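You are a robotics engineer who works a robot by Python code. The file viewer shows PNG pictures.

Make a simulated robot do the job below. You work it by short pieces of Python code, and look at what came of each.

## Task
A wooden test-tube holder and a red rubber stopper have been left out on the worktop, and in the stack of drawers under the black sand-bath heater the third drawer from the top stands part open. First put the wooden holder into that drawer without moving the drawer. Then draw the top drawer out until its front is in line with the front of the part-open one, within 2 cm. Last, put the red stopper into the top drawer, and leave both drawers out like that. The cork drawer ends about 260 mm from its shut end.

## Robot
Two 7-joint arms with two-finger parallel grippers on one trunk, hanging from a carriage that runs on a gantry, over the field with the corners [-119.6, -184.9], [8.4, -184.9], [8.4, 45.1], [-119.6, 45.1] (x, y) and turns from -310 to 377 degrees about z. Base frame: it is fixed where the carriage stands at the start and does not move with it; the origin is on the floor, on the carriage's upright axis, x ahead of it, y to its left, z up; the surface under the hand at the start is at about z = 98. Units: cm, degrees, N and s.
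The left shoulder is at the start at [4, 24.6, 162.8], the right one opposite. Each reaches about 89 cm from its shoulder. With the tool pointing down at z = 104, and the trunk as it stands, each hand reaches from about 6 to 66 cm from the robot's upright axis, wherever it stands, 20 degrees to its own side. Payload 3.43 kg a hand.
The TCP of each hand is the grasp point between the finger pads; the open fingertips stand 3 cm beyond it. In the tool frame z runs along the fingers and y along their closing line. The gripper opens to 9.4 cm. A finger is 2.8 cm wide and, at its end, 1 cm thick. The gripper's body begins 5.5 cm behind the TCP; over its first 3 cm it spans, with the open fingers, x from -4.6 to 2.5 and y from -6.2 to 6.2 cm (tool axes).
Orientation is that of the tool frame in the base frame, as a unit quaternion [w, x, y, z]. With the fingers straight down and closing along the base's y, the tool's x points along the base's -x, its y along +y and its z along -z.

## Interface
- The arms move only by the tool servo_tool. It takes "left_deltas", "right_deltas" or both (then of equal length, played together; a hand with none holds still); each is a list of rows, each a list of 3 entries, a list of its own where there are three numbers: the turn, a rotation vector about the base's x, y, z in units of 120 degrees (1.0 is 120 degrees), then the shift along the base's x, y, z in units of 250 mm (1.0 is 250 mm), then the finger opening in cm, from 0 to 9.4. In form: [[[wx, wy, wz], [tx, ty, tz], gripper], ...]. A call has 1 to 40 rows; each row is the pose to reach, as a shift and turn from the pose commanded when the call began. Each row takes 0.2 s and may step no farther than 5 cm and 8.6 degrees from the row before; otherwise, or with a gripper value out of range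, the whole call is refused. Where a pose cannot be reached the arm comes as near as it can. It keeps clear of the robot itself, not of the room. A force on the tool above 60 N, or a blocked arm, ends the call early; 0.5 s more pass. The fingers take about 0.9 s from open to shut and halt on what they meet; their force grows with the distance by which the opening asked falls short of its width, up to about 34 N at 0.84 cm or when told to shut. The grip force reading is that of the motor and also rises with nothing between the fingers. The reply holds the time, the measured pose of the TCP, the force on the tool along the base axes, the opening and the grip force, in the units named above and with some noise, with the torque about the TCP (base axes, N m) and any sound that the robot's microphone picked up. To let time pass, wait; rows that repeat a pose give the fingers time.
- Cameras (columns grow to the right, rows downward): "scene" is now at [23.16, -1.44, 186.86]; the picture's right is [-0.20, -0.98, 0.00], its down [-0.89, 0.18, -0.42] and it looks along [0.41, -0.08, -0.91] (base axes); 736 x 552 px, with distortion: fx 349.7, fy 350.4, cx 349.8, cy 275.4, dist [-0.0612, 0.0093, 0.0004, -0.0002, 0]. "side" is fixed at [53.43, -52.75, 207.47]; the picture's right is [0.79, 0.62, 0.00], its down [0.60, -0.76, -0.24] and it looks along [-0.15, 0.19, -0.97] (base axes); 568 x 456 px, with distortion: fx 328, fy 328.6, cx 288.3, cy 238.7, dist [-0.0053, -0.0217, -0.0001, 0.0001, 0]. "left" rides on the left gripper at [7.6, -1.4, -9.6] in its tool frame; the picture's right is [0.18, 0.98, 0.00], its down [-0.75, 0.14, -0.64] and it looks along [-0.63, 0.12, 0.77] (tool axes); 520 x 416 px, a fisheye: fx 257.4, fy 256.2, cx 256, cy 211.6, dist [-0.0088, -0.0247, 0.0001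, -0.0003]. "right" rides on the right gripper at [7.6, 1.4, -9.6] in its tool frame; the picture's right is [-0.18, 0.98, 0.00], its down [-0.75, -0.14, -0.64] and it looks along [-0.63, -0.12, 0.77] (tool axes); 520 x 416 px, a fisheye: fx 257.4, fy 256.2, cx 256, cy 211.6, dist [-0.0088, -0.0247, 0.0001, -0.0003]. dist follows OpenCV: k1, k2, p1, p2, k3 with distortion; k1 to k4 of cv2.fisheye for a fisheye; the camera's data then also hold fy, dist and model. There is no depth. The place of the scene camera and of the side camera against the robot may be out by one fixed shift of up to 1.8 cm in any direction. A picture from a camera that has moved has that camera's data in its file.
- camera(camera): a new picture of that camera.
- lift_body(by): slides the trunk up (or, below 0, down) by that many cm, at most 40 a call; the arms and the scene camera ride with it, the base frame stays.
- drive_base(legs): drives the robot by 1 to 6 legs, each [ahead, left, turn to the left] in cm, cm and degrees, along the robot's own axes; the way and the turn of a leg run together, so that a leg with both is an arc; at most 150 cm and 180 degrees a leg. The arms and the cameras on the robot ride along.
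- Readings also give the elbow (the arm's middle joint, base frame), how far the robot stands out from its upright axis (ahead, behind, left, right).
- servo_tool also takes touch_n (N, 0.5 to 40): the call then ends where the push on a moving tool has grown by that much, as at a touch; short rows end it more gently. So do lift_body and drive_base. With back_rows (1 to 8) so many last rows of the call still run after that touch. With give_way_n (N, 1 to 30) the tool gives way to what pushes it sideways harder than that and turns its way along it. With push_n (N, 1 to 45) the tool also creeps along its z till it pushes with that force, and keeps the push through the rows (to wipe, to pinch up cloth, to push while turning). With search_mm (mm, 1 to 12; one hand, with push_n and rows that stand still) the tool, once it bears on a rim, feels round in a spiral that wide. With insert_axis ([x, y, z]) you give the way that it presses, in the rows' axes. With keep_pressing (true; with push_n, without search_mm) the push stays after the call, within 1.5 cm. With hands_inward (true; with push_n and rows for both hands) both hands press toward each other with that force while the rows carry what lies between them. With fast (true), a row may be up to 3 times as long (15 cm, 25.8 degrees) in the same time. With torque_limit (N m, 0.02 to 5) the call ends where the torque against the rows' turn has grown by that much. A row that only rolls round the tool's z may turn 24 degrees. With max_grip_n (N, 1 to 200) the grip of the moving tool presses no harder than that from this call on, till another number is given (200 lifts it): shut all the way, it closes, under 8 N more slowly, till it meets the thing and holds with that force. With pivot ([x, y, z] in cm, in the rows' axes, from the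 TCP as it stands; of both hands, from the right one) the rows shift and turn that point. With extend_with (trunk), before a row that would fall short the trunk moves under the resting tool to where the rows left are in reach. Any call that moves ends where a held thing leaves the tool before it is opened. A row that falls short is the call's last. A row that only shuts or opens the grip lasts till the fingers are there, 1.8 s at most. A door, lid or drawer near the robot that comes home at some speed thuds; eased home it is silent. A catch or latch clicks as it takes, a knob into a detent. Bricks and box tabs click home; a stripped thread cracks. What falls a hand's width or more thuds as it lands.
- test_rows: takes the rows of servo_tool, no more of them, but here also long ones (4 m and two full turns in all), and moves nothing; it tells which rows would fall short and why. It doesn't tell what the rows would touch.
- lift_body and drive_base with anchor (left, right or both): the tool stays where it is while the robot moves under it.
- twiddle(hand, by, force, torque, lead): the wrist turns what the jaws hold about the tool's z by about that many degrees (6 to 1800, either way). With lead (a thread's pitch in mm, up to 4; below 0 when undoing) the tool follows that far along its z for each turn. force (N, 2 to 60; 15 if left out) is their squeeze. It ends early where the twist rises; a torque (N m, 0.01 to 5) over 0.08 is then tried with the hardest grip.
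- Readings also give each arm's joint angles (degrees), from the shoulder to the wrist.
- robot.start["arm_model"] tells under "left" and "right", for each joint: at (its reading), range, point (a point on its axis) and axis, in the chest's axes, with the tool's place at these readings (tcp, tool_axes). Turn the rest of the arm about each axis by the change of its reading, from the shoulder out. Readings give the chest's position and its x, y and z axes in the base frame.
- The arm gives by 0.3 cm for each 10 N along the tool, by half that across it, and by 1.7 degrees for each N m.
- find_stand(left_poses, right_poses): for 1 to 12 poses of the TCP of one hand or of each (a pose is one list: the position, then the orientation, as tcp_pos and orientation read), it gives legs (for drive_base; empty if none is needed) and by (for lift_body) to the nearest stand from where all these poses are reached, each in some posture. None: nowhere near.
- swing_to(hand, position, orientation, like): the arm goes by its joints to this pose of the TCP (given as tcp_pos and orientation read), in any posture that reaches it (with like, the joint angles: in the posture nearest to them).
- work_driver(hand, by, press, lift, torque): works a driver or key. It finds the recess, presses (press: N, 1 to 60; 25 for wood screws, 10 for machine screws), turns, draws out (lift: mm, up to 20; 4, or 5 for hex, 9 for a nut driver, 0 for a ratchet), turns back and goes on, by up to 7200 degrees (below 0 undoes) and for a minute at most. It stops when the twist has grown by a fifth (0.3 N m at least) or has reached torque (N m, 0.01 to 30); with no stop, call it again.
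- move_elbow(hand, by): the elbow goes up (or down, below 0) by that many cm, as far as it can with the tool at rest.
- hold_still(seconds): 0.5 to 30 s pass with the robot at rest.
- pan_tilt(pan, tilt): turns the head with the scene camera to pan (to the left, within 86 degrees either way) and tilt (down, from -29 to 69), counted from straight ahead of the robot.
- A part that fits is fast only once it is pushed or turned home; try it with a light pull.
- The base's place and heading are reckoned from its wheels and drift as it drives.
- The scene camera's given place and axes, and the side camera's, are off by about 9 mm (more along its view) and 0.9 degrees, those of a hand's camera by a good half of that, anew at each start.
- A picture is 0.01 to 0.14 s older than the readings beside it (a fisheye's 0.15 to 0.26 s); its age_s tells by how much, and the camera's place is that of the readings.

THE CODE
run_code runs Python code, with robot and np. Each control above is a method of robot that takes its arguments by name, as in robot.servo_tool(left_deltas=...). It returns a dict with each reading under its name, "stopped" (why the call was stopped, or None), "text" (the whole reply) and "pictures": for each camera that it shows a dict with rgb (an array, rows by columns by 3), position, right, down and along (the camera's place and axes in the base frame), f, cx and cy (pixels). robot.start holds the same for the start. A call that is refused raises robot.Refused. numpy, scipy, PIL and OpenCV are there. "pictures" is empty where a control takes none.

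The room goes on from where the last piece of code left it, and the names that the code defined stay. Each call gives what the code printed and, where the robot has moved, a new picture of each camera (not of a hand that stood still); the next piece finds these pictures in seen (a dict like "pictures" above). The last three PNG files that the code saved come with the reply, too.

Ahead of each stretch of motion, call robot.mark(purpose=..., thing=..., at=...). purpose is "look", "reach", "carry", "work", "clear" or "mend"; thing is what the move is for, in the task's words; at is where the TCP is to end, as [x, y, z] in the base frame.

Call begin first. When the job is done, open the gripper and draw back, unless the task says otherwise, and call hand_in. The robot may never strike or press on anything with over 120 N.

Request:
begin()

```text
The code runs in /workdir/runs/start0.
clock: 0.0
left_tcp_pos: [57.16, 28.93, 116.46]
left_orientation: [0.0, 0.0, 1.0, -0.001]
left_ft_force: [-0.3, -0.5, -0.6]
left_ft_torque: [0.02, -0.02, -0.03]
left_width: 9.41
left_grasp_force: 0.1
left_joint angles: [25.1, 2.0, 4.2, 72.9, 0.1, -98.0, -4.7]
left_elbow: [21.11, 26.06, 133.71]
right_tcp_pos: [58.99, -25.38, 120.62]
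right_orientation: [0.0, 0.0, 1.0, 0.0]
right_ft_force: [-0.2, 0.1, 0.0]
right_ft_torque: [0.01, 0.01, 0.0]
right_width: 9.39
right_grasp_force: 0.1
right_joint angles: [28.9, -0.4, 3.4, 73.9, -8.8, -102.9, 5.8]
right_elbow: [23.2, -24.48, 135.02]
trunk travel left (down, up): [-78.1, 0.0]
robot x, y, heading: [-0.17, 0.16, 0.0]
stands out: [63.6, 9.4, 35.1, 31.5]
chest position: [0.02, 0.02, 162.81]
chest axes: [[1.0, 0.0, 0.0], [0.0, 1.0, 0.0], [0.0, 0.0, 1.0]]
head pan, tilt: [-11.3, 65.4]
at 0 s; pictures: scene, right, left, side
```

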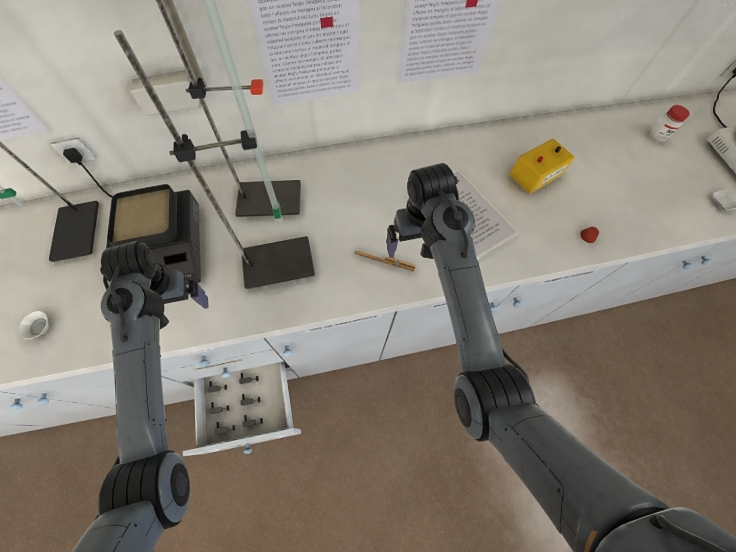

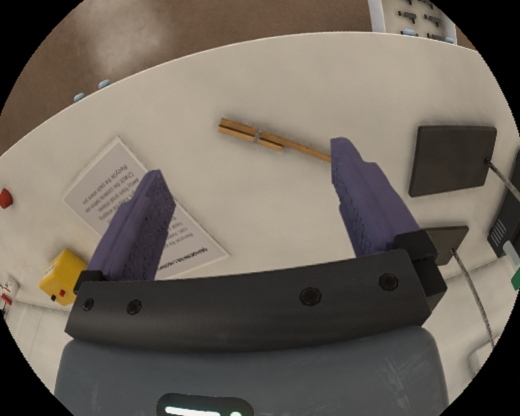

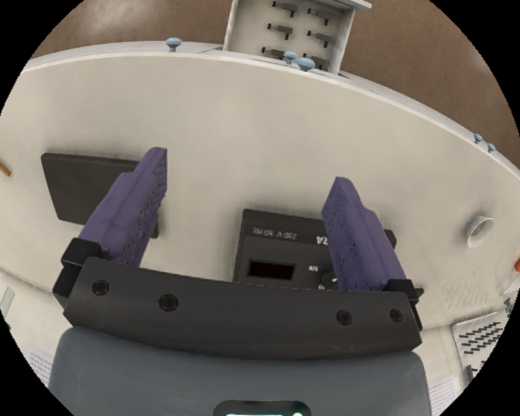

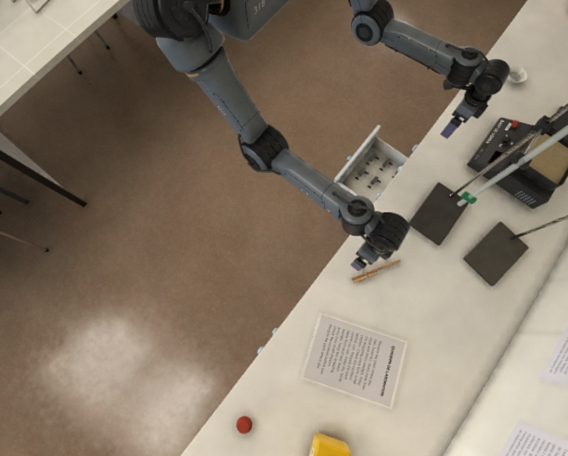

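```python
import cv2, json
from PIL import Image
S=robot.start
print(S.keys())
P=S['pictures']
for k,v in P.items():
    print(k,{a:(b if a!='rgb' else b.shape) for a,b in v.items()})
print(S['arm_model'])
def crop(pic,x0,y0,x1,y1,s,name):
    im=Image.fromarray(pic['rgb']).crop((x0,y0,x1,y1)).resize((int((x1-x0)*s),int((y1-y0)*s)),Image.BICUBIC)
    im.save(name)
crop(P['scene'],150,310,350,480,5,'a.png')
crop(P['scene'],330,200,450,300,8,'b.png')
crop(P['side'],310,100,450,300,5,'c.png')
```

```text
dict_keys(['stopped', 'text', 'clock', 'left_tcp_pos', 'left_orientation', 'left_ft_force', 'left_ft_torque', 'left_width', 'left_grasp_force', 'left_joint angles', 'left_elbow', 'right_tcp_pos', 'right_orientation', 'right_ft_force', 'right_ft_torque', 'right_width', 'right_grasp_force', 'right_joint angles', 'right_elbow', 'trunk travel left (down, up)', 'robot x, y, heading', 'stands out', 'chest position', 'chest axes', 'head pan, tilt', 'pictures', 'arm_model'])
scene {'position': array([ 23.16,  -1.44, 186.86]), 'right': array([-0.1961, -0.9806,  0.    ]), 'down': array([-0.8913,  0.1783, -0.4168]), 'along': array([ 0.4087, -0.0817, -0.909 ]), 'f': 349.7, 'cx': 349.8, 'cy': 275.4, 'fy': 350.4, 'dist': array([-0.0612,  0.0093,  0.0004, -0.0002,  0.    ]), 'model': 'radial', 'age_s': 0.038, 'rgb': (552, 736, 3)}
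right {'position': array([ 51.27, -23.87, 130.44]), 'right': array([1.853e-01, 9.827e-01, 9.000e-04]), 'down': array([ 0.7537, -0.1427,  0.6415]), 'along': array([ 0.6305, -0.1182, -0.7671]), 'f': 257.4, 'cx': 256.0, 'cy': 211.6, 'fy': 256.2, 'dist': array([-0.0088, -0.0247,  0.0001, -0.0003]), 'model': 'fisheye', 'age_s': 0.224, 'rgb': (416, 520, 3)}
left {'position': array([ 49.64,  27.57, 125.96]), 'right': array([-0.1853,  0.9827,  0.0013]), 'down': array([0.7539, 0.1413, 0.6416]), 'along': array([ 0.6303,  0.1198, -0.7671]), 'f': 257.4, 'cx': 256.0, 'cy': 211.6, 'fy': 256.2, 'dist': array([-0.0088, -0.0247,  0.0001, -0.0003]), 'model': 'fisheye', 'age_s': 0.186, 'rgb': (416, 520, 3)}
side {'position': array([ 53.43, -52.75, 207.47]), 'right': array([0.7876, 0.6161, 0.    ]), 'down': array([ 0.5979, -0.7643, -0.2417]), 'along': array([-0.1489,  0.1904, -0.9704]), 'f': 328.0, 'cx': 288.3, 'cy': 238.7, 'fy': 328.6, 'dist': array([-0.0053, -0.0217, -0.0001,  0.0001,  0.    ]), 'model': 'radial', 'age_s': 0.057, 'rgb': (456, 568, 3)}
{'left': {'at': [25.06, 1.97, 4.16, 72.88, 0.14, -98.01, -4.74], 'range': [[-66.0, 170.0], [-23.0, 147.0], [-147.0, 147.0], [2.0, 144.0], [-84.0, 84.0], [-115.0, 115.0], [-172.0, 172.0]], 'point': [[4.0, 17.32, 0.0], [4.0, 24.62, 0.0], [8.3, 24.97, -9.2], [21.17, 26.01, -29.34], [49.54, 28.29, -28.49], [57.25, 28.93, -27.4], [57.25, 28.93, -32.9]], 'axis': [[0.0, -1.0, 0.0], [0.9058, 0.0, 0.4236], [-0.4234, -0.0344, 0.9053], [0.0802, -0.9968, -0.0004], [-0.139, -0.0115, 0.9902], [0.0825, -0.9966, 0.0], [-0.0002, 0.0, 1.0]], 'slides': [False, False, False, False, False, False, False], 'tcp': [57.25, 28.93, -46.4], 'tool_axes': [[-1.0, 0.0, -0.0002], [0.0, 1.0, 0.0], [0.0002, 0.0, -1.0]]}, 'right': {'at': [28.92, -0.37, 3.4, 73.91, -8.82, -102.92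, 5.81], 'range': [[-66.0, 170.0], [-23.0, 147.0], [-147.0, 147.0], [2.0, 144.0], [-84.0, 84.0], [-115.0, 115.0], [-172.0, 172.0]], 'point': [[4.0, -17.32, 0.0], [4.0, -24.62, 0.0], [8.91, -24.55, -8.89], [23.12, -24.59, -28.14], [51.37, -26.08, -24.94], [58.95, -25.3, -23.19], [58.95, -25.3, -28.69]], 'axis': [[0.0, -1.0, 0.0], [-0.8753, 0.0, -0.4836], [0.4836, 0.0064, -0.8753], [-0.0488, -0.9982, -0.0343], [0.2224, 0.0226, -0.9747], [0.1012, -0.9949, 0.0], [0.0, 0.0, -1.0]], 'slides': [False, False, False, False, False, False, False], 'tcp': [58.95, -25.3, -42.19], 'tool_axes': [[-1.0, 0.0, 0.0], [0.0, 1.0, 0.0], [0.0, 0.0, -1.0]]}}
at 0 s; pictures: a.png, b.png, c.png
```

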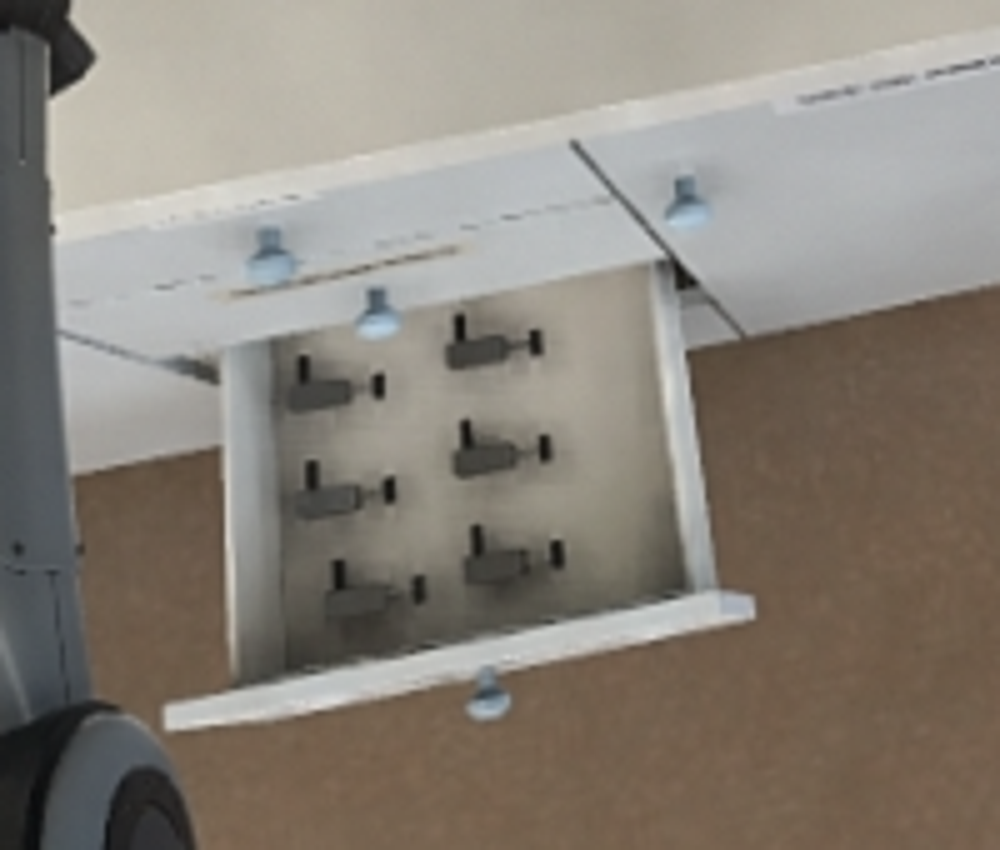

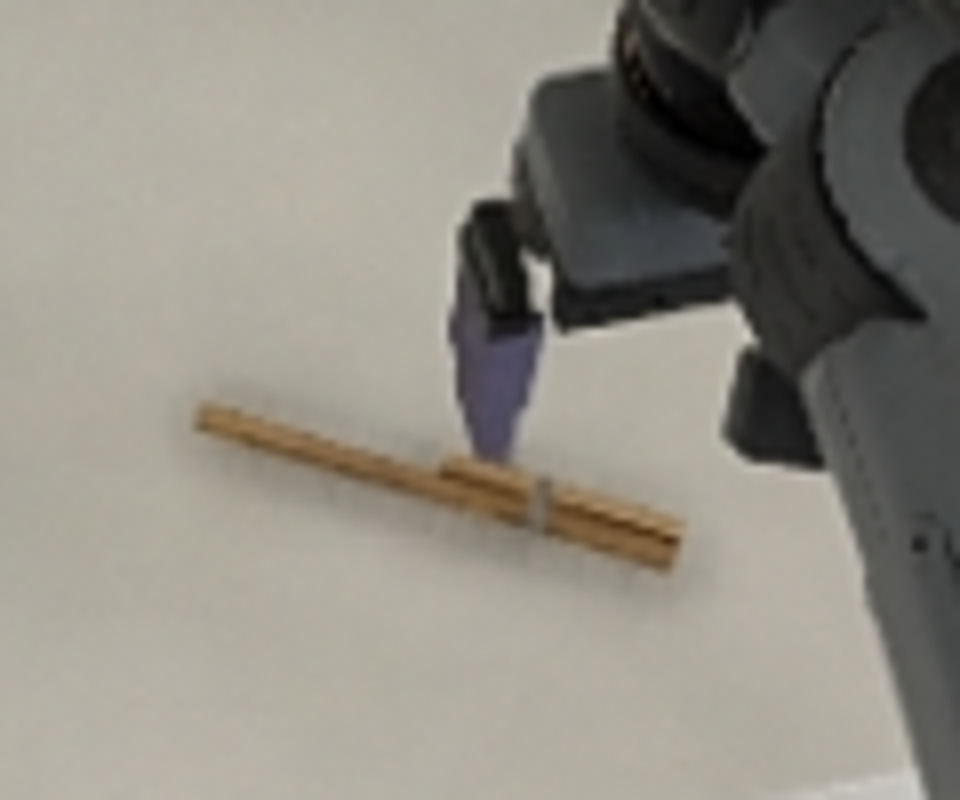

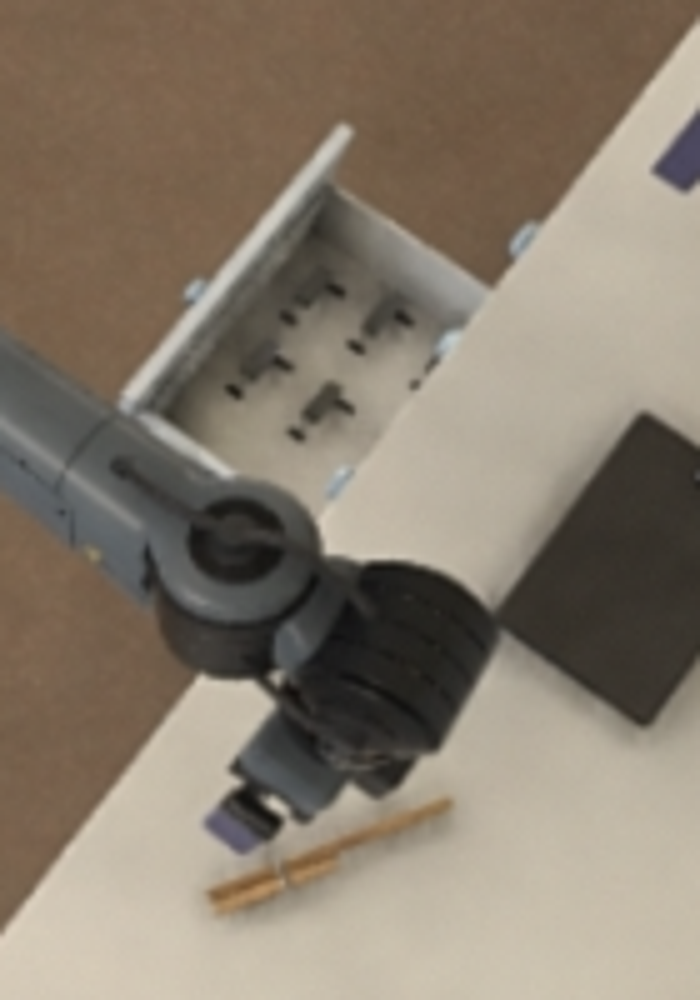

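```python
from scipy.spatial.transform import Rotation as R, Slerp
np.set_printoptions(precision=2,suppress=True)
def KD(p):
    return np.array([[p['f'],0,p['cx']],[0,p['fy'],p['cy']],[0,0,1.]]),np.array(p['dist'],float)
def Rm(p): return np.stack([p['right'],p['down'],p['along']],1)
def ray(p,u,v):
    K,D=KD(p); pt=np.array([[[u,v]]],float)
    n=(cv2.fisheye.undistortPoints(pt,K,D) if p['model']=='fisheye' else cv2.undistortPoints(pt,K,D))[0,0]
    d=Rm(p)@np.array([n[0],n[1],1.]); return np.array(p['position'],float),d/np.linalg.norm(d)
def proj(p,X):
    X=np.atleast_2d(np.array(X,float)); c=(X-p['position'])@Rm(p); K,D=KD(p)
    if p['model']=='fisheye': o=cv2.fisheye.projectPoints(c[None],np.zeros(3),np.zeros(3),K,D)[0]
    else: o=cv2.projectPoints(c,np.zeros(3),np.zeros(3),K,D)[0]
    return o.reshape(-1,2)
def onp(p,u,v,val,ax=2):
    o,d=ray(p,u,v); return o+d*(val-o[ax])/d[ax]
def tri(obs):
    A=np.zeros((3,3));b=np.zeros(3);rs=[ray(*o) for o in obs]
    for o,d in rs:
        M=np.eye(3)-np.outer(d,d);A+=M;b+=M@o
    X=np.linalg.solve(A,b)
    return X,[round(float(np.linalg.norm(np.cross(X-o,d))),2) for o,d in rs]
def zoom(pic,x0,y0,x1,y1,s,name,pts=None,step=10):
    im=np.array(Image.fromarray(pic['rgb']).crop((x0,y0,x1,y1)).resize((int((x1-x0)*s),int((y1-y0)*s)),Image.BICUBIC))
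    for x in range(-(-x0//step)*step,x1,step):
        X=int((x-x0+.5)*s); cv2.line(im,(X,0),(X,8),(255,255,0),1); cv2.putText(im,str(x),(X-12,20),0,.35,(255,0,0),1)
    for y in range(-(-y0//step)*step,y1,step):
        Y=int((y-y0+.5)*s); cv2.line(im,(0,Y),(8,Y),(255,255,0),1); cv2.putText(im,str(y),(10,Y+4),0,.35,(255,0,0),1)
    if pts is not None:
        for u,v in pts: cv2.drawMarker(im,(int((u-x0+.5)*s),int((v-y0+.5)*s)),(0,255,0),cv2.MARKER_CROSS,9,1)
    Image.fromarray(im).save(name)
def avg(cam,n=6):
    ps=[robot.camera(camera=cam)['pictures'][cam] for _ in range(n)]
    p=dict(ps[-1]); p['rgb']=np.clip(np.mean([q['rgb'].astype(float) for q in ps],0)+.5,0,255).astype(np.uint8)
    for k in ('position','right','down','along'): p[k]=np.mean([q[k] for q in ps],0)
    return p
P0={c:avg(c) for c in ('scene','side','left','right')}
zoom(P0['left'],150,0,400,110,4.5,'a.png')
zoom(P0['right'],200,0,520,210,3.5,'b.png',step=20)
zoom(P0['scene'],170,320,320,470,7,'c.png')
```

```text
at 0 s; pictures: a.png, b.png, c.png
```

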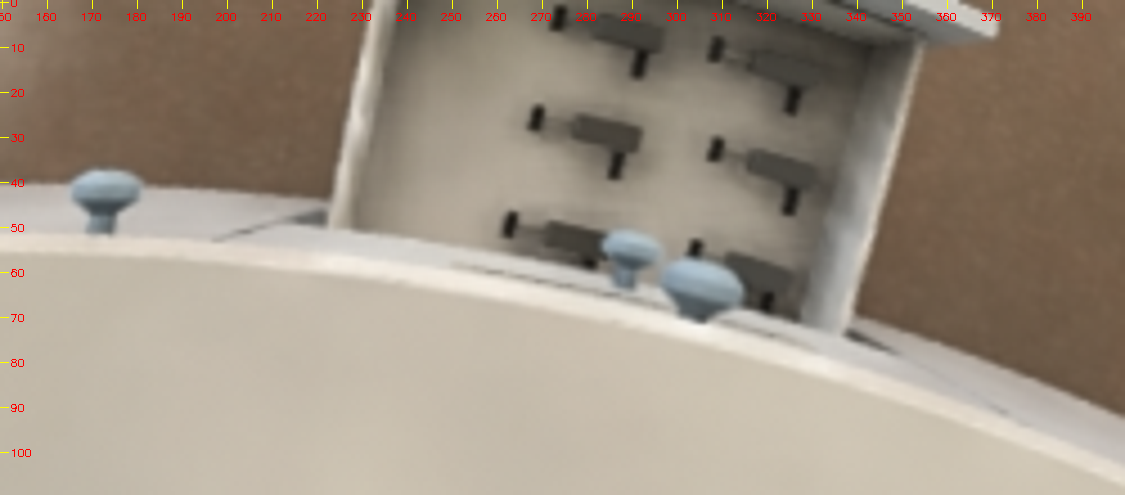

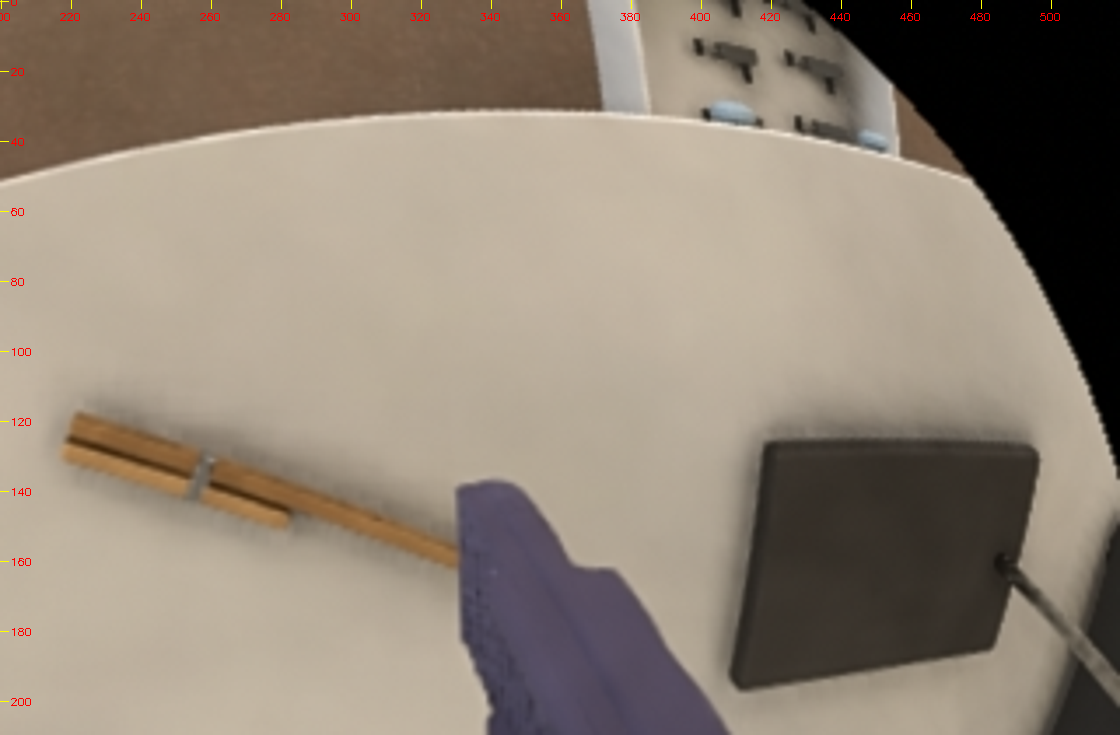

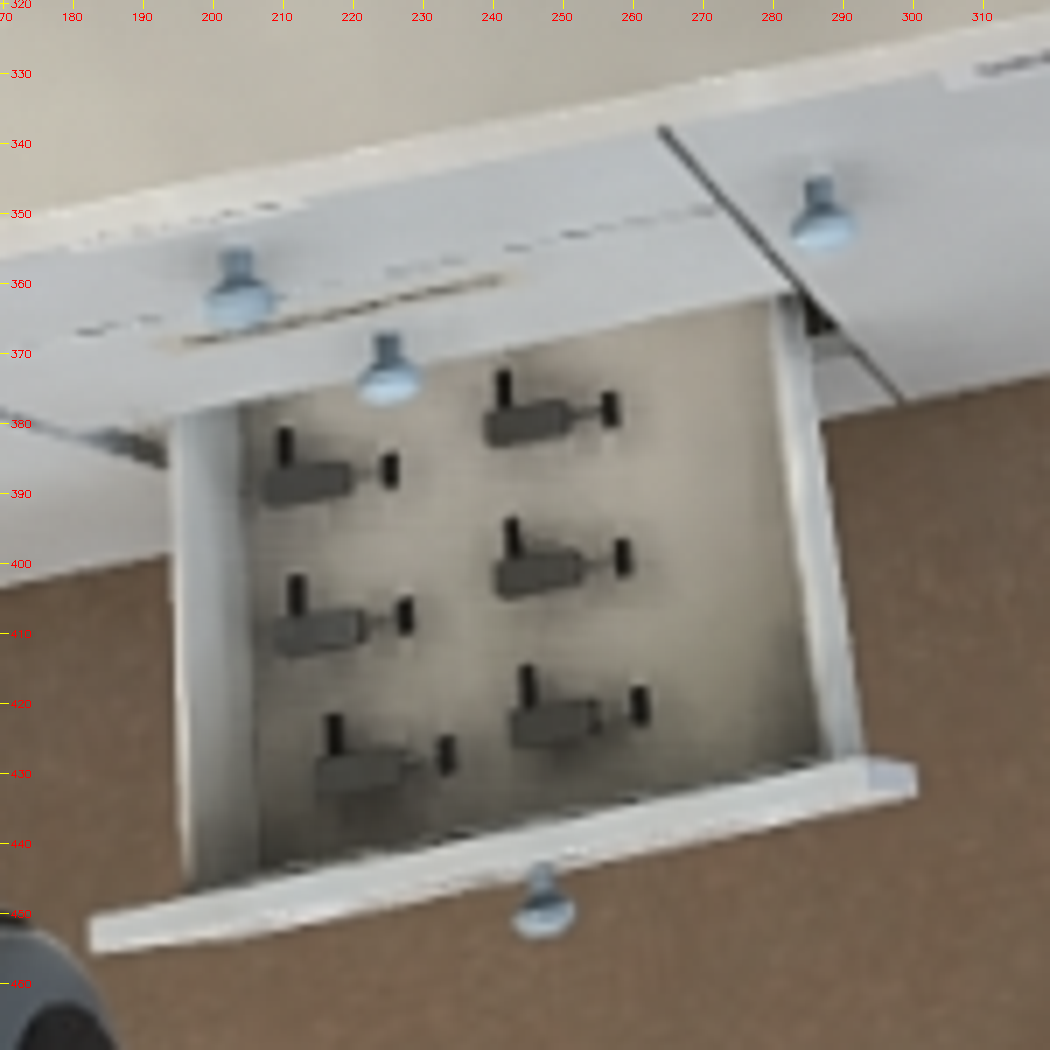

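```python
zoom(P0['side'],320,110,430,220,9,'a.png')
zoom(P0['side'],330,170,540,300,5,'b.png')
zoom(P0['scene'],220,160,440,300,5,'c.png')
```

```text
at 0 s; pictures: a.png, b.png, c.png
```

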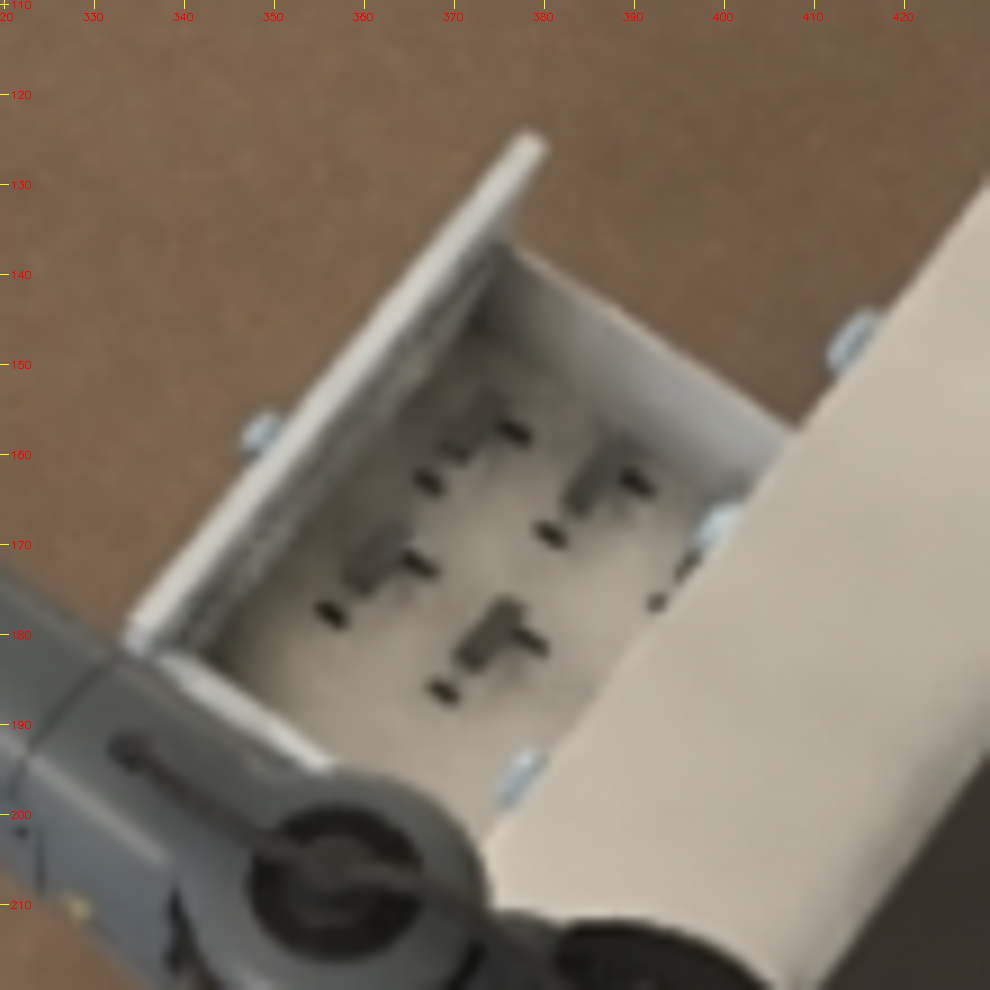

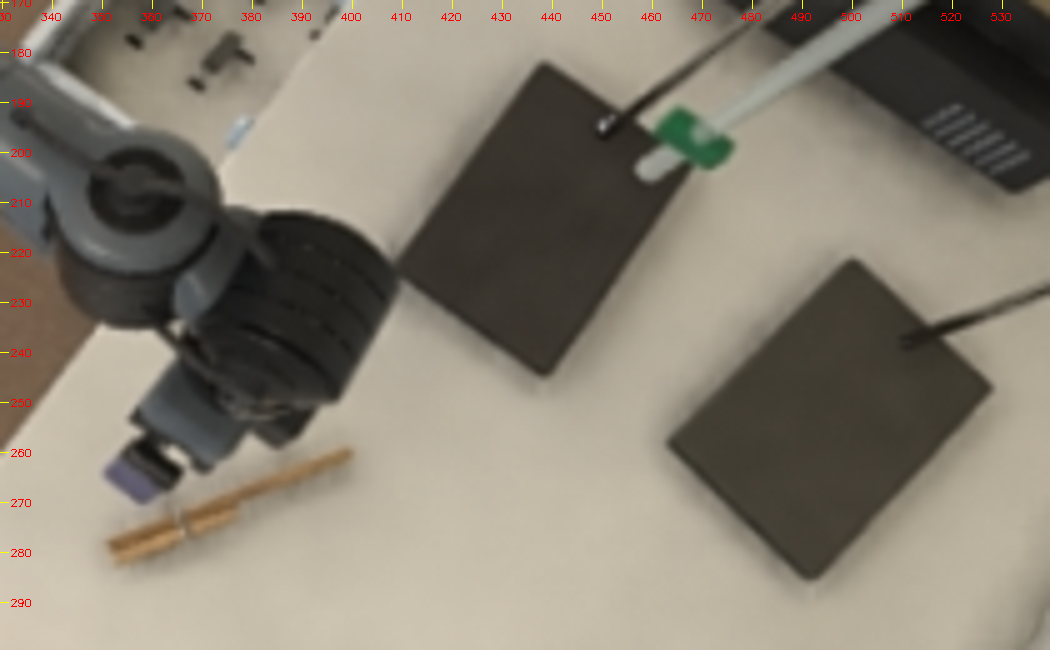

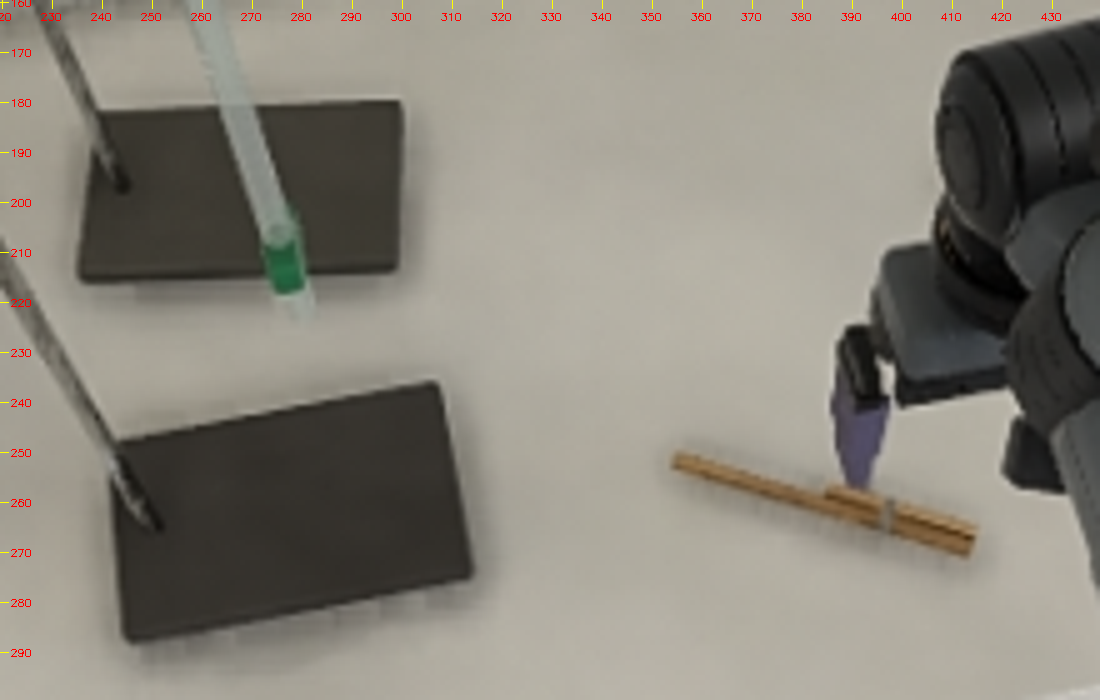

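```python
zoom(P0['scene'],460,130,640,320,5,'d.png')
zoom(P0['side'],210,300,420,456,5,'e.png')
zoom(P0['left'],0,110,200,260,5,'f.png')
```

```text
at 0 s; pictures: d.png, e.png, f.png
```

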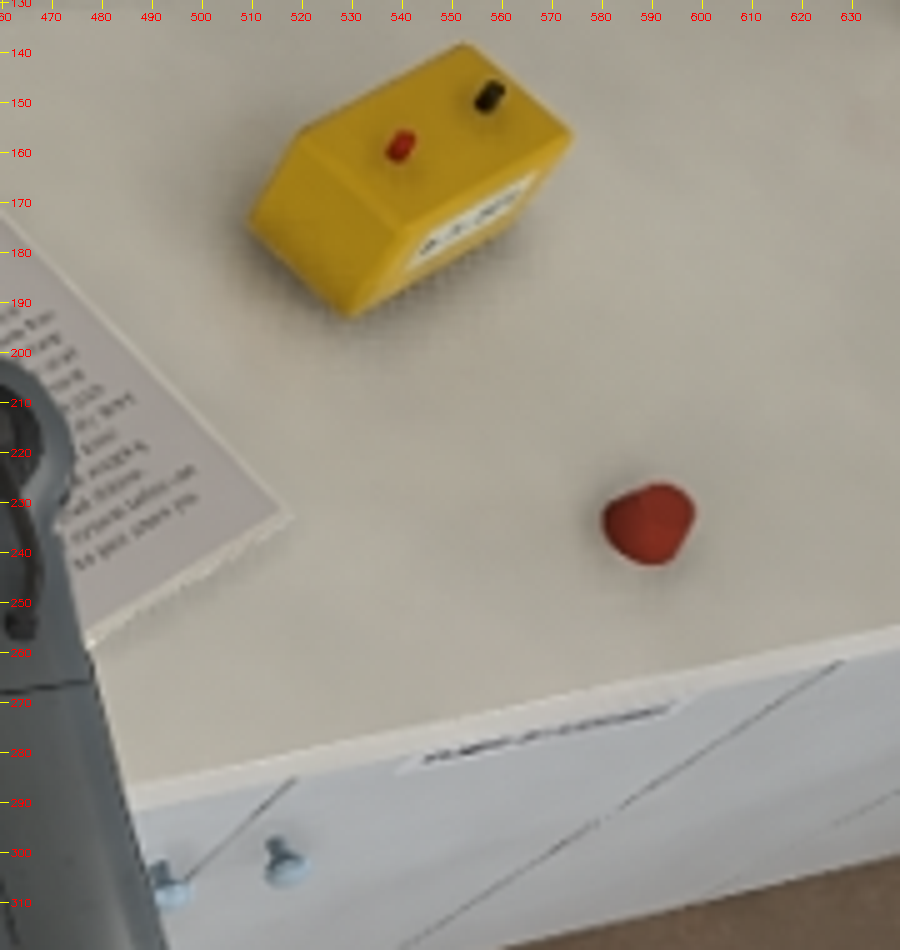

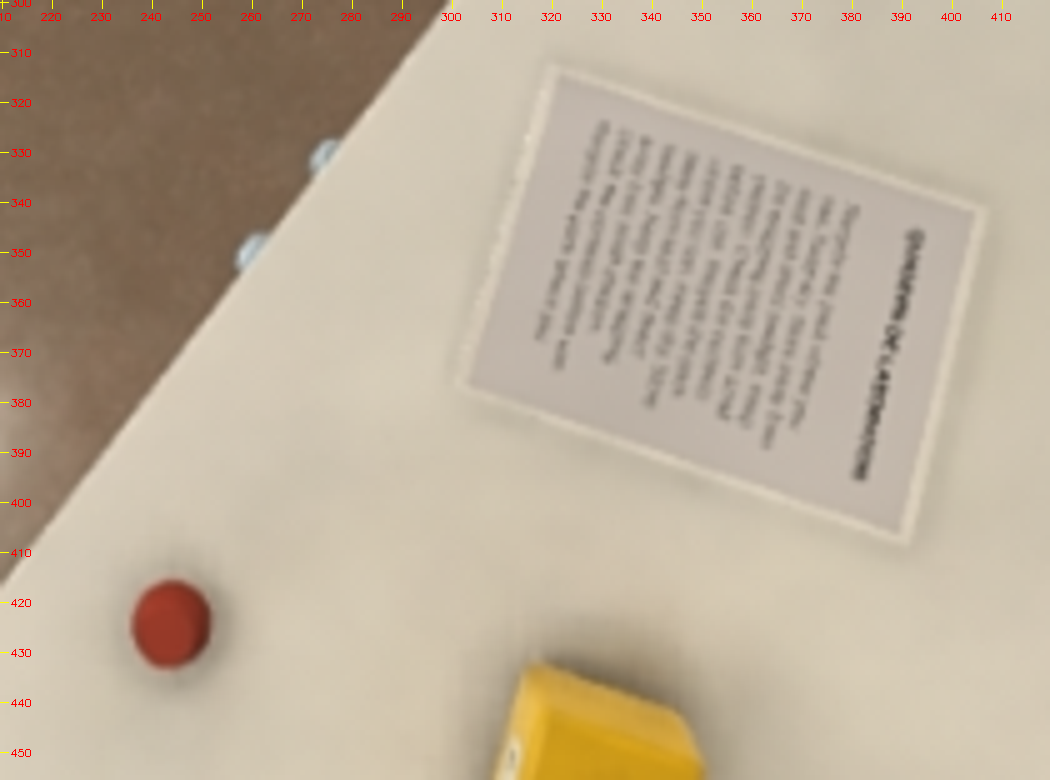

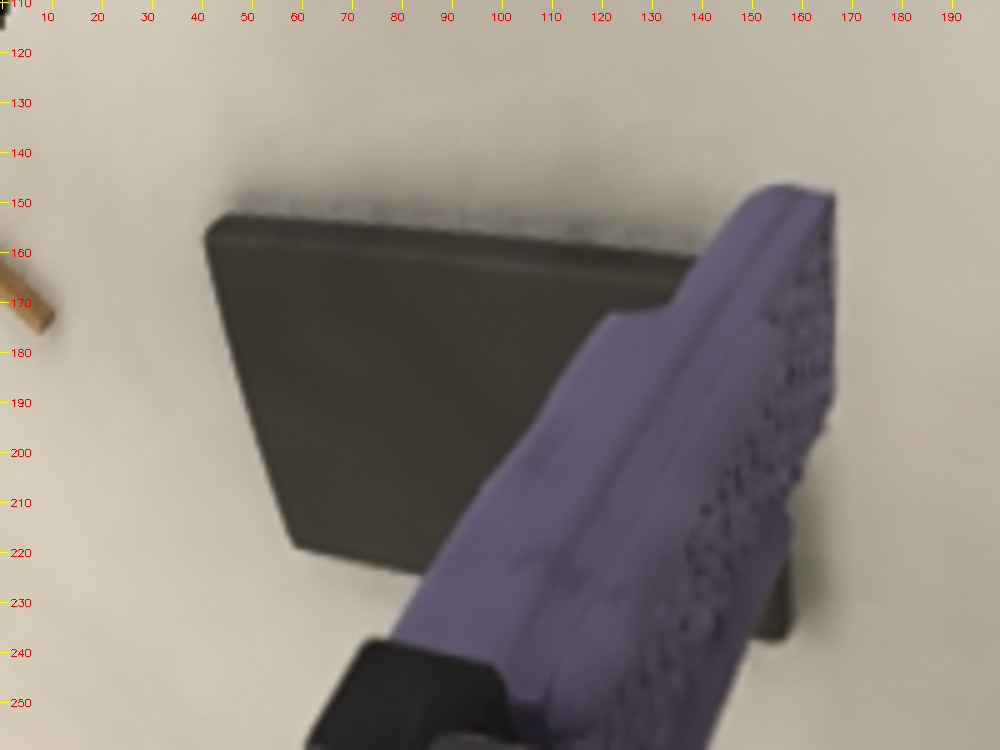

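```python
from scipy.optimize import least_squares
obs={
'A':dict(scene=(313.8,273.8),side=(409,223),right=(419,127.5),left=(41,157)),
'B':dict(scene=(307,236),side=(438.5,245),right=(409.5,196.5),left=(58.5,219)),
'C':dict(scene=(244,286.5),side=(438.5,181.5),right=(497,128)),
'D':dict(scene=(241,248),right=(484,185),left=(157.5,238)),
'htip':dict(scene=(354.5,251.5),side=(400,260.3),left=(9,174)),
'hjaw':dict(scene=(414.5,267.5),side=(352,280),right=(219.5,125)),
'hspr':dict(scene=(397,262.5),side=(366,274.5),right=(257,136)),
'cmr':dict(scene=(258.5,399),side=(368.8,186.3),left=(268.7,25.5),right=(399.3,12.8)),
'cml':dict(scene=(227.5,407.5),side=(380.7,168.8),left=(308.7,32.5),right=(425.5,16)),
'cnr':dict(scene=(261,420.3),side=(356.3,177.7),left=(273.7,3.3)),
'cnl':dict(scene=(233.3,427.3),side=(367.2,163.1),left=(308.7,10.2)),
'cfr':dict(scene=(256.7,378),left=(263,49.2)),
'k1':dict(scene=(203.8,362.5),left=(305.7,63)),
'k2':dict(scene=(225,373.7),left=(289.8,54.7)),
'k3':dict(scene=(247.3,449.8),side=(349,158)),
'kd':dict(scene=(287,352),left=(173,41.7),right=(408.5,32.5)),
'fl':dict(scene=(182.7,450.5),side=(380.3,125.5),left=(371,6)),
'stop':dict(scene=(590,234),side=(243.7,424.2),right=(4,198)),
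'paper':dict(scene=(518,232.5),side=(301,377),right=(64,202)),
}
for k,o in obs.items(): print(k,*tri([(P0[c],*uv) for c,uv in o.items()]))
cams=['scene','side','left','right']
def corr(p,d):
    q=dict(p); M=Rm(p); M2=M@R.from_rotvec(np.radians(d[3:])).as_matrix()
    q['position']=p['position']+M@d[:3]; q['right'],q['down'],q['along']=M2.T; return q
keys=list(obs)
X0=np.array([tri([(P0[c],*uv) for c,uv in obs[k].items()])[0] for k in keys])
sig={'scene':[.9,.9,1.1,.55,.55,.55],'side':[.9,.9,1.1,.55,.55,.55],'left':[.3,.3,.4,.3,.3,.3],'right':[.3,.3,.4,.3,.3,.3]}
def res(z):
    r=[];C={c:corr(P0[c],z[6*i:6*i+6]) for i,c in enumerate(cams)}
    for i,c in enumerate(cams): r+=list(z[6*i:6*i+6]/sig[c])
    X=z[24:].reshape(-1,3)
    for k,x in zip(keys,X):
        for c,uv in obs[k].items(): r+=list((proj(C[c],x)[0]-uv)/.6)
    return np.array(r)
s=least_squares(res,np.r_[np.zeros(24),X0.ravel()],loss='soft_l1')
CORR={c:s.x[6*i:6*i+6] for i,c in enumerate(cams)}
print(CORR, s.cost)
PT=dict(zip(keys,s.x[24:].reshape(-1,3)))
C0={c:corr(P0[c],CORR[c]) for c in cams}
for k in keys: print(k,PT[k],{c:(proj(C0[c],PT[k])[0]-uv).round(1).tolist() for c,uv in obs[k].items()})
```

```text
A [65.96 -1.12 98.99] [1.67, 0.34, 0.9, 1.18]
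B [78.32 -1.24 99.3 ] [1.89, 0.6, 0.84, 1.08]
C [66.1  19.88 97.42] [0.36, 0.63, 0.45]
D [77.8  18.52 99.98] [1.41, 0.82, 0.92]
htip [ 70.56 -13.33  98.97] [1.36, 0.93, 0.77]
hjaw [ 62.24 -29.42  97.5 ] [1.34, 0.2, 1.5]
hspr [ 65.14 -24.92  96.56] [1.14, 0.42, 1.46]
cmr [44.05 31.78 37.2 ] [1.11, 0.18, 1.59, 0.77]
cml [43.2  44.89 37.04] [1.02, 0.2, 1.63, 0.84]
cnr [35.84 31.82 36.95] [1.1, 0.27, 1.36]
cnl [35.33 43.52 35.69] [1.01, 0.34, 1.29]
cfr [53.07 31.73 37.08] [1.45, 1.45]
k1 [52.22 37.96 79.04] [1.05, 1.05]
k2 [52.13 37.65 59.65] [1.3, 1.3]
k3 [25.32 38.86 37.7 ] [0.2, 0.2]
kd [51.81 12.52 73.68] [1.36, 1.23, 0.69]
fl [29.36 58.38 49.69] [0.51, 0.46, 0.61]
stop [ 61.24 -83.58 100.52] [1.44, 0.76, 0.92]
paper [ 67.07 -62.96  99.12] [1.54, 0.71, 1.03]
{'scene': array([ 2.19, -0.45, -0.82,  0.44, -0.1 ,  0.5 ]), 'side': array([-0.6 ,  0.  , -0.45, -0.1 ,  0.16, -0.25]), 'left': array([-0.09, -0.21, -0.07,  0.71,  0.03, -0.09]), 'right': array([ 0.76,  0.09,  0.17, -0.08, -0.19,  0.15])} 24.20686554001419
A [65.96 -1.91 99.54] {'scene': [0.4, -0.3], 'side': [-0.5, 0.3], 'right': [0.5, 0.7], 'left': [0.2, -1.1]}
B [78.38 -1.93 99.75] {'scene': [0.4, -0.2], 'side': [0.8, -0.0], 'right': [0.1, -0.3], 'left': [-0.0, -0.1]}
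C [65.73 17.66 99.94] {'scene': [0.1, 0.4], 'side': [-0.1, -0.4], 'right': [-0.2, 0.4]}
D [78.22 17.73 99.93] {'scene': [-0.3, 0.1], 'right': [-0.4, -0.8], 'left': [-0.1, 0.5]}
htip [ 70.71 -14.46  99.02] {'scene': [0.0, 0.1], 'side': [-0.6, -0.1], 'left': [0.1, 0.4]}
hjaw [ 62.   -29.87  99.54] {'scene': [-0.1, -0.0], 'side': [0.1, 0.0], 'right': [-0.1, -0.1]}
hspr [ 64.57 -25.52  99.4 ] {'scene': [0.1, 0.1], 'side': [-0.1, 0.0], 'right': [0.1, 0.0]}
cmr [44.29 30.52 39.84] {'scene': [0.0, 0.0], 'side': [0.0, 0.1], 'left': [0.0, -0.2], 'right': [0.0, 0.2]}
cml [43.48 43.21 40.04] {'scene': [-0.1, -0.2], 'side': [0.0, -0.0], 'left': [0.1, -0.3], 'right': [-0.2, 0.2]}
cnr [36.02 30.47 39.68] {'scene': [-0.1, 0.0], 'side': [0.2, 0.2], 'left': [-0.0, -0.2]}
cnl [35.56 41.6  39.52] {'scene': [-0.0, -0.0], 'side': [0.0, 0.1], 'left': [0.1, -0.1]}
cfr [52.84 30.41 39.67] {'scene': [0.0, -0.1], 'left': [0.1, -0.0]}
k1 [51.97 36.28 81.87] {'scene': [-0.1, 0.1], 'left': [-0.1, 0.1]}
k2 [51.9  36.03 62.7 ] {'scene': [0.2, -0.2], 'left': [0.2, -0.1]}
k3 [26.26 35.91 43.09] {'scene': [0.0, 0.0], 'side': [0.0, 0.0]}
kd [51.95 11.76 74.75] {'scene': [0.2, 0.2], 'left': [0.0, 0.2], 'right': [0.1, -0.1]}
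fl [29.95 55.28 54.77] {'scene': [-0.3, 0.1], 'side': [-0.2, -0.4], 'left': [-0.5, 0.2]}
stop [ 61.44 -84.88 100.34] {'scene': [0.2, 0.4], 'side': [-0.4, -0.3], 'right': [0.9, 1.1]}
paper [ 67.33 -63.96  99.12] {'scene': [-0.5, -0.7], 'side': [0.8, 0.4], 'right': [-1.4, -2.5]}
at 0 s; pictures: none, as the robot has not moved
```

```python
sc=C0['scene'];sd=C0['side'];lf=C0['left'];rt=C0['right']
print('edge scene',[onp(sc,*uv,98) for uv in [(172,351),(315,321.5),(490,286),(638,254.5)]])
print('edge side',[onp(sd,*uv,98) for uv in [(429,130.5),(374,203),(299,300),(210,416)]])
print('edge left',[onp(lf,*uv,98) for uv in [(160,56),(300,73),(390,103)]])
print('edge right',[onp(rt,*uv,98) for uv in [(220,47),(340,33),(470,50)]])
print('front top corners',[onp(sc,*uv,54.7) for uv in [(182.7,450.5),(182.8,455.5),(300.3,428.6),(300.7,433.2)]])
print('front top side',[onp(sd,*uv,54.7) for uv in [(378,124),(380.3,125.5),(333.5,179)]])
for x in (55,55.5,56):
  print(x,'plane',[onp(sc,*uv,x,0) for uv in [(264,337.5),(273.5,349),(284,361),(289,367),(298.5,377),(203.3,356),(224.8,368),(286.5,345.8),(193.5,379),(279.5,362),(284.5,366),(204,377.5)]])
print('left cam',[onp(lf,*uv,55.3,0) for uv in [(198,53),(223,50),(228,50.5),(338,73),(328,71)]])
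for z in (46,48,50,52):
  print(z,'rwall top scene',[onp(sc,*uv,z) for uv in [(280,362),(283,362),(289,428),(292,428)]],'left',[onp(lf,*uv,z) for uv in [(223,49),(232,2)]],'right',[onp(rt,*uv,z) for uv in [(385,31),(381,1)]])
  print(z,'lwall top scene',[onp(sc,*uv,z) for uv in [(194,380),(196,446)]],'left',[onp(lf,*uv,z) for uv in [(338,72),(354,10)]],'side',[onp(sd,*uv,z) for uv in [(376,136),(408,157.5)]])
print('floor edge', [onp(sc,*uv,38.5) for uv in [(204,378),(206.5,442)]],[onp(lf,*uv,38.5) for uv in [(228,50),(237,2),(328,70),(343,10)]])
print('knob dia', np.linalg.norm(onp(lf,297,61,81.9)-onp(lf,314.5,66,81.9)), np.linalg.norm(onp(sc,199,363.5,81.9)-onp(sc,208.6,361.6,81.9)))
print('knob ends', onp(lf,307,56.7,81.9),onp(lf,304.5,68,81.9),onp(sc,204.3,366.5,81.9),onp(sc,203.3,356,81.9))
print('stopper', [onp(sd,*uv,100) for uv in [(235.7,424),(251.7,424),(244,415.5),(243.5,433)]])
```

```text
edge scene [array([52.23, 38.44, 98.  ]), array([52.64,  0.2 , 98.  ]), array([ 52.7 , -49.66,  98.  ]), array([ 52.96, -98.55,  98.  ])]
edge side [array([52.24, 34.33, 98.  ]), array([52.36, -2.51, 98.  ]), array([ 52.18, -45.76,  98.  ]), array([ 52.23, -90.19,  98.  ])]
edge left [array([52.51, 17.59, 98.  ]), array([52.31, 32.72, 98.  ]), array([52.44, 44.19, 98.  ])]
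edge right [array([ 52.24, -27.64,  98.  ]), array([ 52.44, -13.  ,  98.  ]), array([52.49, 10.17, 98.  ])]
front top corners [array([29.96, 55.22, 54.7 ]), array([28.34, 55.23, 54.7 ]), array([29.22, 13.6 , 54.7 ]), array([27.7 , 13.69, 54.7 ])]
front top side [array([28.67, 55.18, 54.7 ]), array([30.13, 55.2 , 54.7 ]), array([28.77, 15.32, 54.7 ])]
55 plane [array([55.  , 16.59, 85.39]), array([55.  , 16.73, 70.69]), array([55.  , 16.74, 50.53]), array([55.  , 16.84, 37.99]), array([55.  , 16.57, 11.01]), array([55.  , 37.54, 78.61]), array([55.  , 37.52, 58.06]), array([55.  , 12.15, 71.43]), array([55.  , 52.28, 50.52]), array([55.  , 18.55, 50.38]), array([55.  , 18.13, 41.61]), array([55.  , 48.53, 49.6 ])]
55.5 plane [array([55.5, 16.9, 83.8]), array([55.5 , 17.05, 68.87]), array([55.5 , 17.06, 48.4 ]), array([55.5 , 17.16, 35.66]), array([55.5 , 16.88,  8.26]), array([55.5 , 38.18, 76.91]), array([55.5 , 38.16, 56.04]), array([55.5 , 12.4 , 69.62]), array([55.5 , 53.15, 48.39]), array([55.5 , 18.89, 48.24]), array([55.5 , 18.46, 39.34]), array([55.5 , 49.34, 47.45])]
56 plane [array([56.  , 17.22, 82.21]), array([56.  , 17.37, 67.05]), array([56.  , 17.37, 46.26]), array([56.  , 17.48, 33.33]), array([56.  , 17.19,  5.52]), array([56.  , 38.82, 75.21]), array([56.  , 38.8 , 54.03]), array([56.  , 12.64, 67.82]), array([56.  , 54.02, 46.26]), array([56.  , 19.24, 46.11]), array([56.  , 18.8 , 37.07]), array([56.  , 50.15, 45.31])]
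left cam [array([55.3 , 14.15, 60.19]), array([55.3 , 17.8 , 38.38]), array([55.3 , 19.38, 37.77]), array([55.3 , 60.04, 28.43]), array([55.3 , 54.15, 34.86])]
46 rwall top scene [array([55.99, 19.06, 46.  ]), array([55.74, 17.86, 46.  ]), array([30.69, 18.88, 46.  ]), array([30.46, 17.77, 46.  ])] left [array([54.47, 18.59, 46.  ]), array([38.74, 18.5 , 46.  ])] right [array([52.59, 19.89, 46.  ]), array([40.93, 20.13, 46.  ])]
46 lwall top scene [array([55.63, 53.93, 46.  ]), array([31.07, 54.03, 46.  ])] left [array([53.92, 54.07, 46.  ]), array([31.43, 53.81, 46.  ])] side [array([30.65, 54.45, 46.  ]), array([51.7 , 54.53, 46.  ])]
48 rwall top scene [array([55.52, 18.74, 48.  ]), array([55.28, 17.56, 48.  ]), array([30.57, 18.56, 48.  ]), array([30.36, 17.47, 48.  ])] left [array([54.35, 18.81, 48.  ]), array([39.01, 18.73, 48.  ])] right [array([52.56, 18.87, 48.  ]), array([41.18, 19.1 , 48.  ])]
48 lwall top scene [array([55.16, 53.12, 48.  ]), array([30.95, 53.22, 48.  ])] left [array([53.81, 53.41, 48.  ]), array([31.88, 53.15, 48.  ])] side [array([30.93, 53.12, 48.  ]), array([51.72, 53.2 , 48.  ])]
50 rwall top scene [array([55.05, 18.42, 50.  ]), array([54.81, 17.26, 50.  ]), array([30.46, 18.24, 50.  ]), array([30.25, 17.16, 50.  ])] left [array([54.22, 19.03, 50.  ]), array([39.28, 18.95, 50.  ])] right [array([52.54, 17.85, 50.  ]), array([41.43, 18.08, 50.  ])]
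50 lwall top scene [array([54.7 , 52.31, 50.  ]), array([30.83, 52.4 , 50.  ])] left [array([53.7 , 52.74, 50.  ]), array([32.33, 52.49, 50.  ])] side [array([31.2 , 51.79, 50.  ]), array([51.73, 51.87, 50.  ])]
52 rwall top scene [array([54.58, 18.1 , 52.  ]), array([54.35, 16.95, 52.  ]), array([30.35, 17.93, 52.  ]), array([30.14, 16.86, 52.  ])] left [array([54.09, 19.25, 52.  ]), array([39.55, 19.17, 52.  ])] right [array([52.52, 16.83, 52.  ]), array([41.69, 17.05, 52.  ])]
52 lwall top scene [array([54.24, 51.5 , 52.  ]), array([30.72, 51.59, 52.  ])] left [array([53.59, 52.07, 52.  ]), array([32.78, 51.83, 52.  ])] side [array([31.48, 50.46, 52.  ]), array([51.75, 50.54, 52.  ])]
floor edge [array([57.38, 52.72, 38.5 ]), array([32.2 , 52.87, 38.5 ])] [array([55.08, 19.42, 38.5 ]), array([37.53, 19.21, 38.5 ]), array([54.72, 52.98, 38.5 ]), array([31.32, 52.64, 38.5 ])]
knob dia 3.0662557848152896 2.9456022316100916
knob ends [50.79 36.23 81.9 ] [52.88 36.3  81.9 ] [50.75 36.12 81.9 ] [54.03 36.3  81.9 ]
stopper [array([ 59.71, -86.4 , 100.  ]), array([ 63.45, -83.44, 100.  ]), array([ 60.15, -83.08, 100.  ]), array([ 63.1 , -86.83, 100.  ])]
at 0 s; pictures: none, as the robot has not moved
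```

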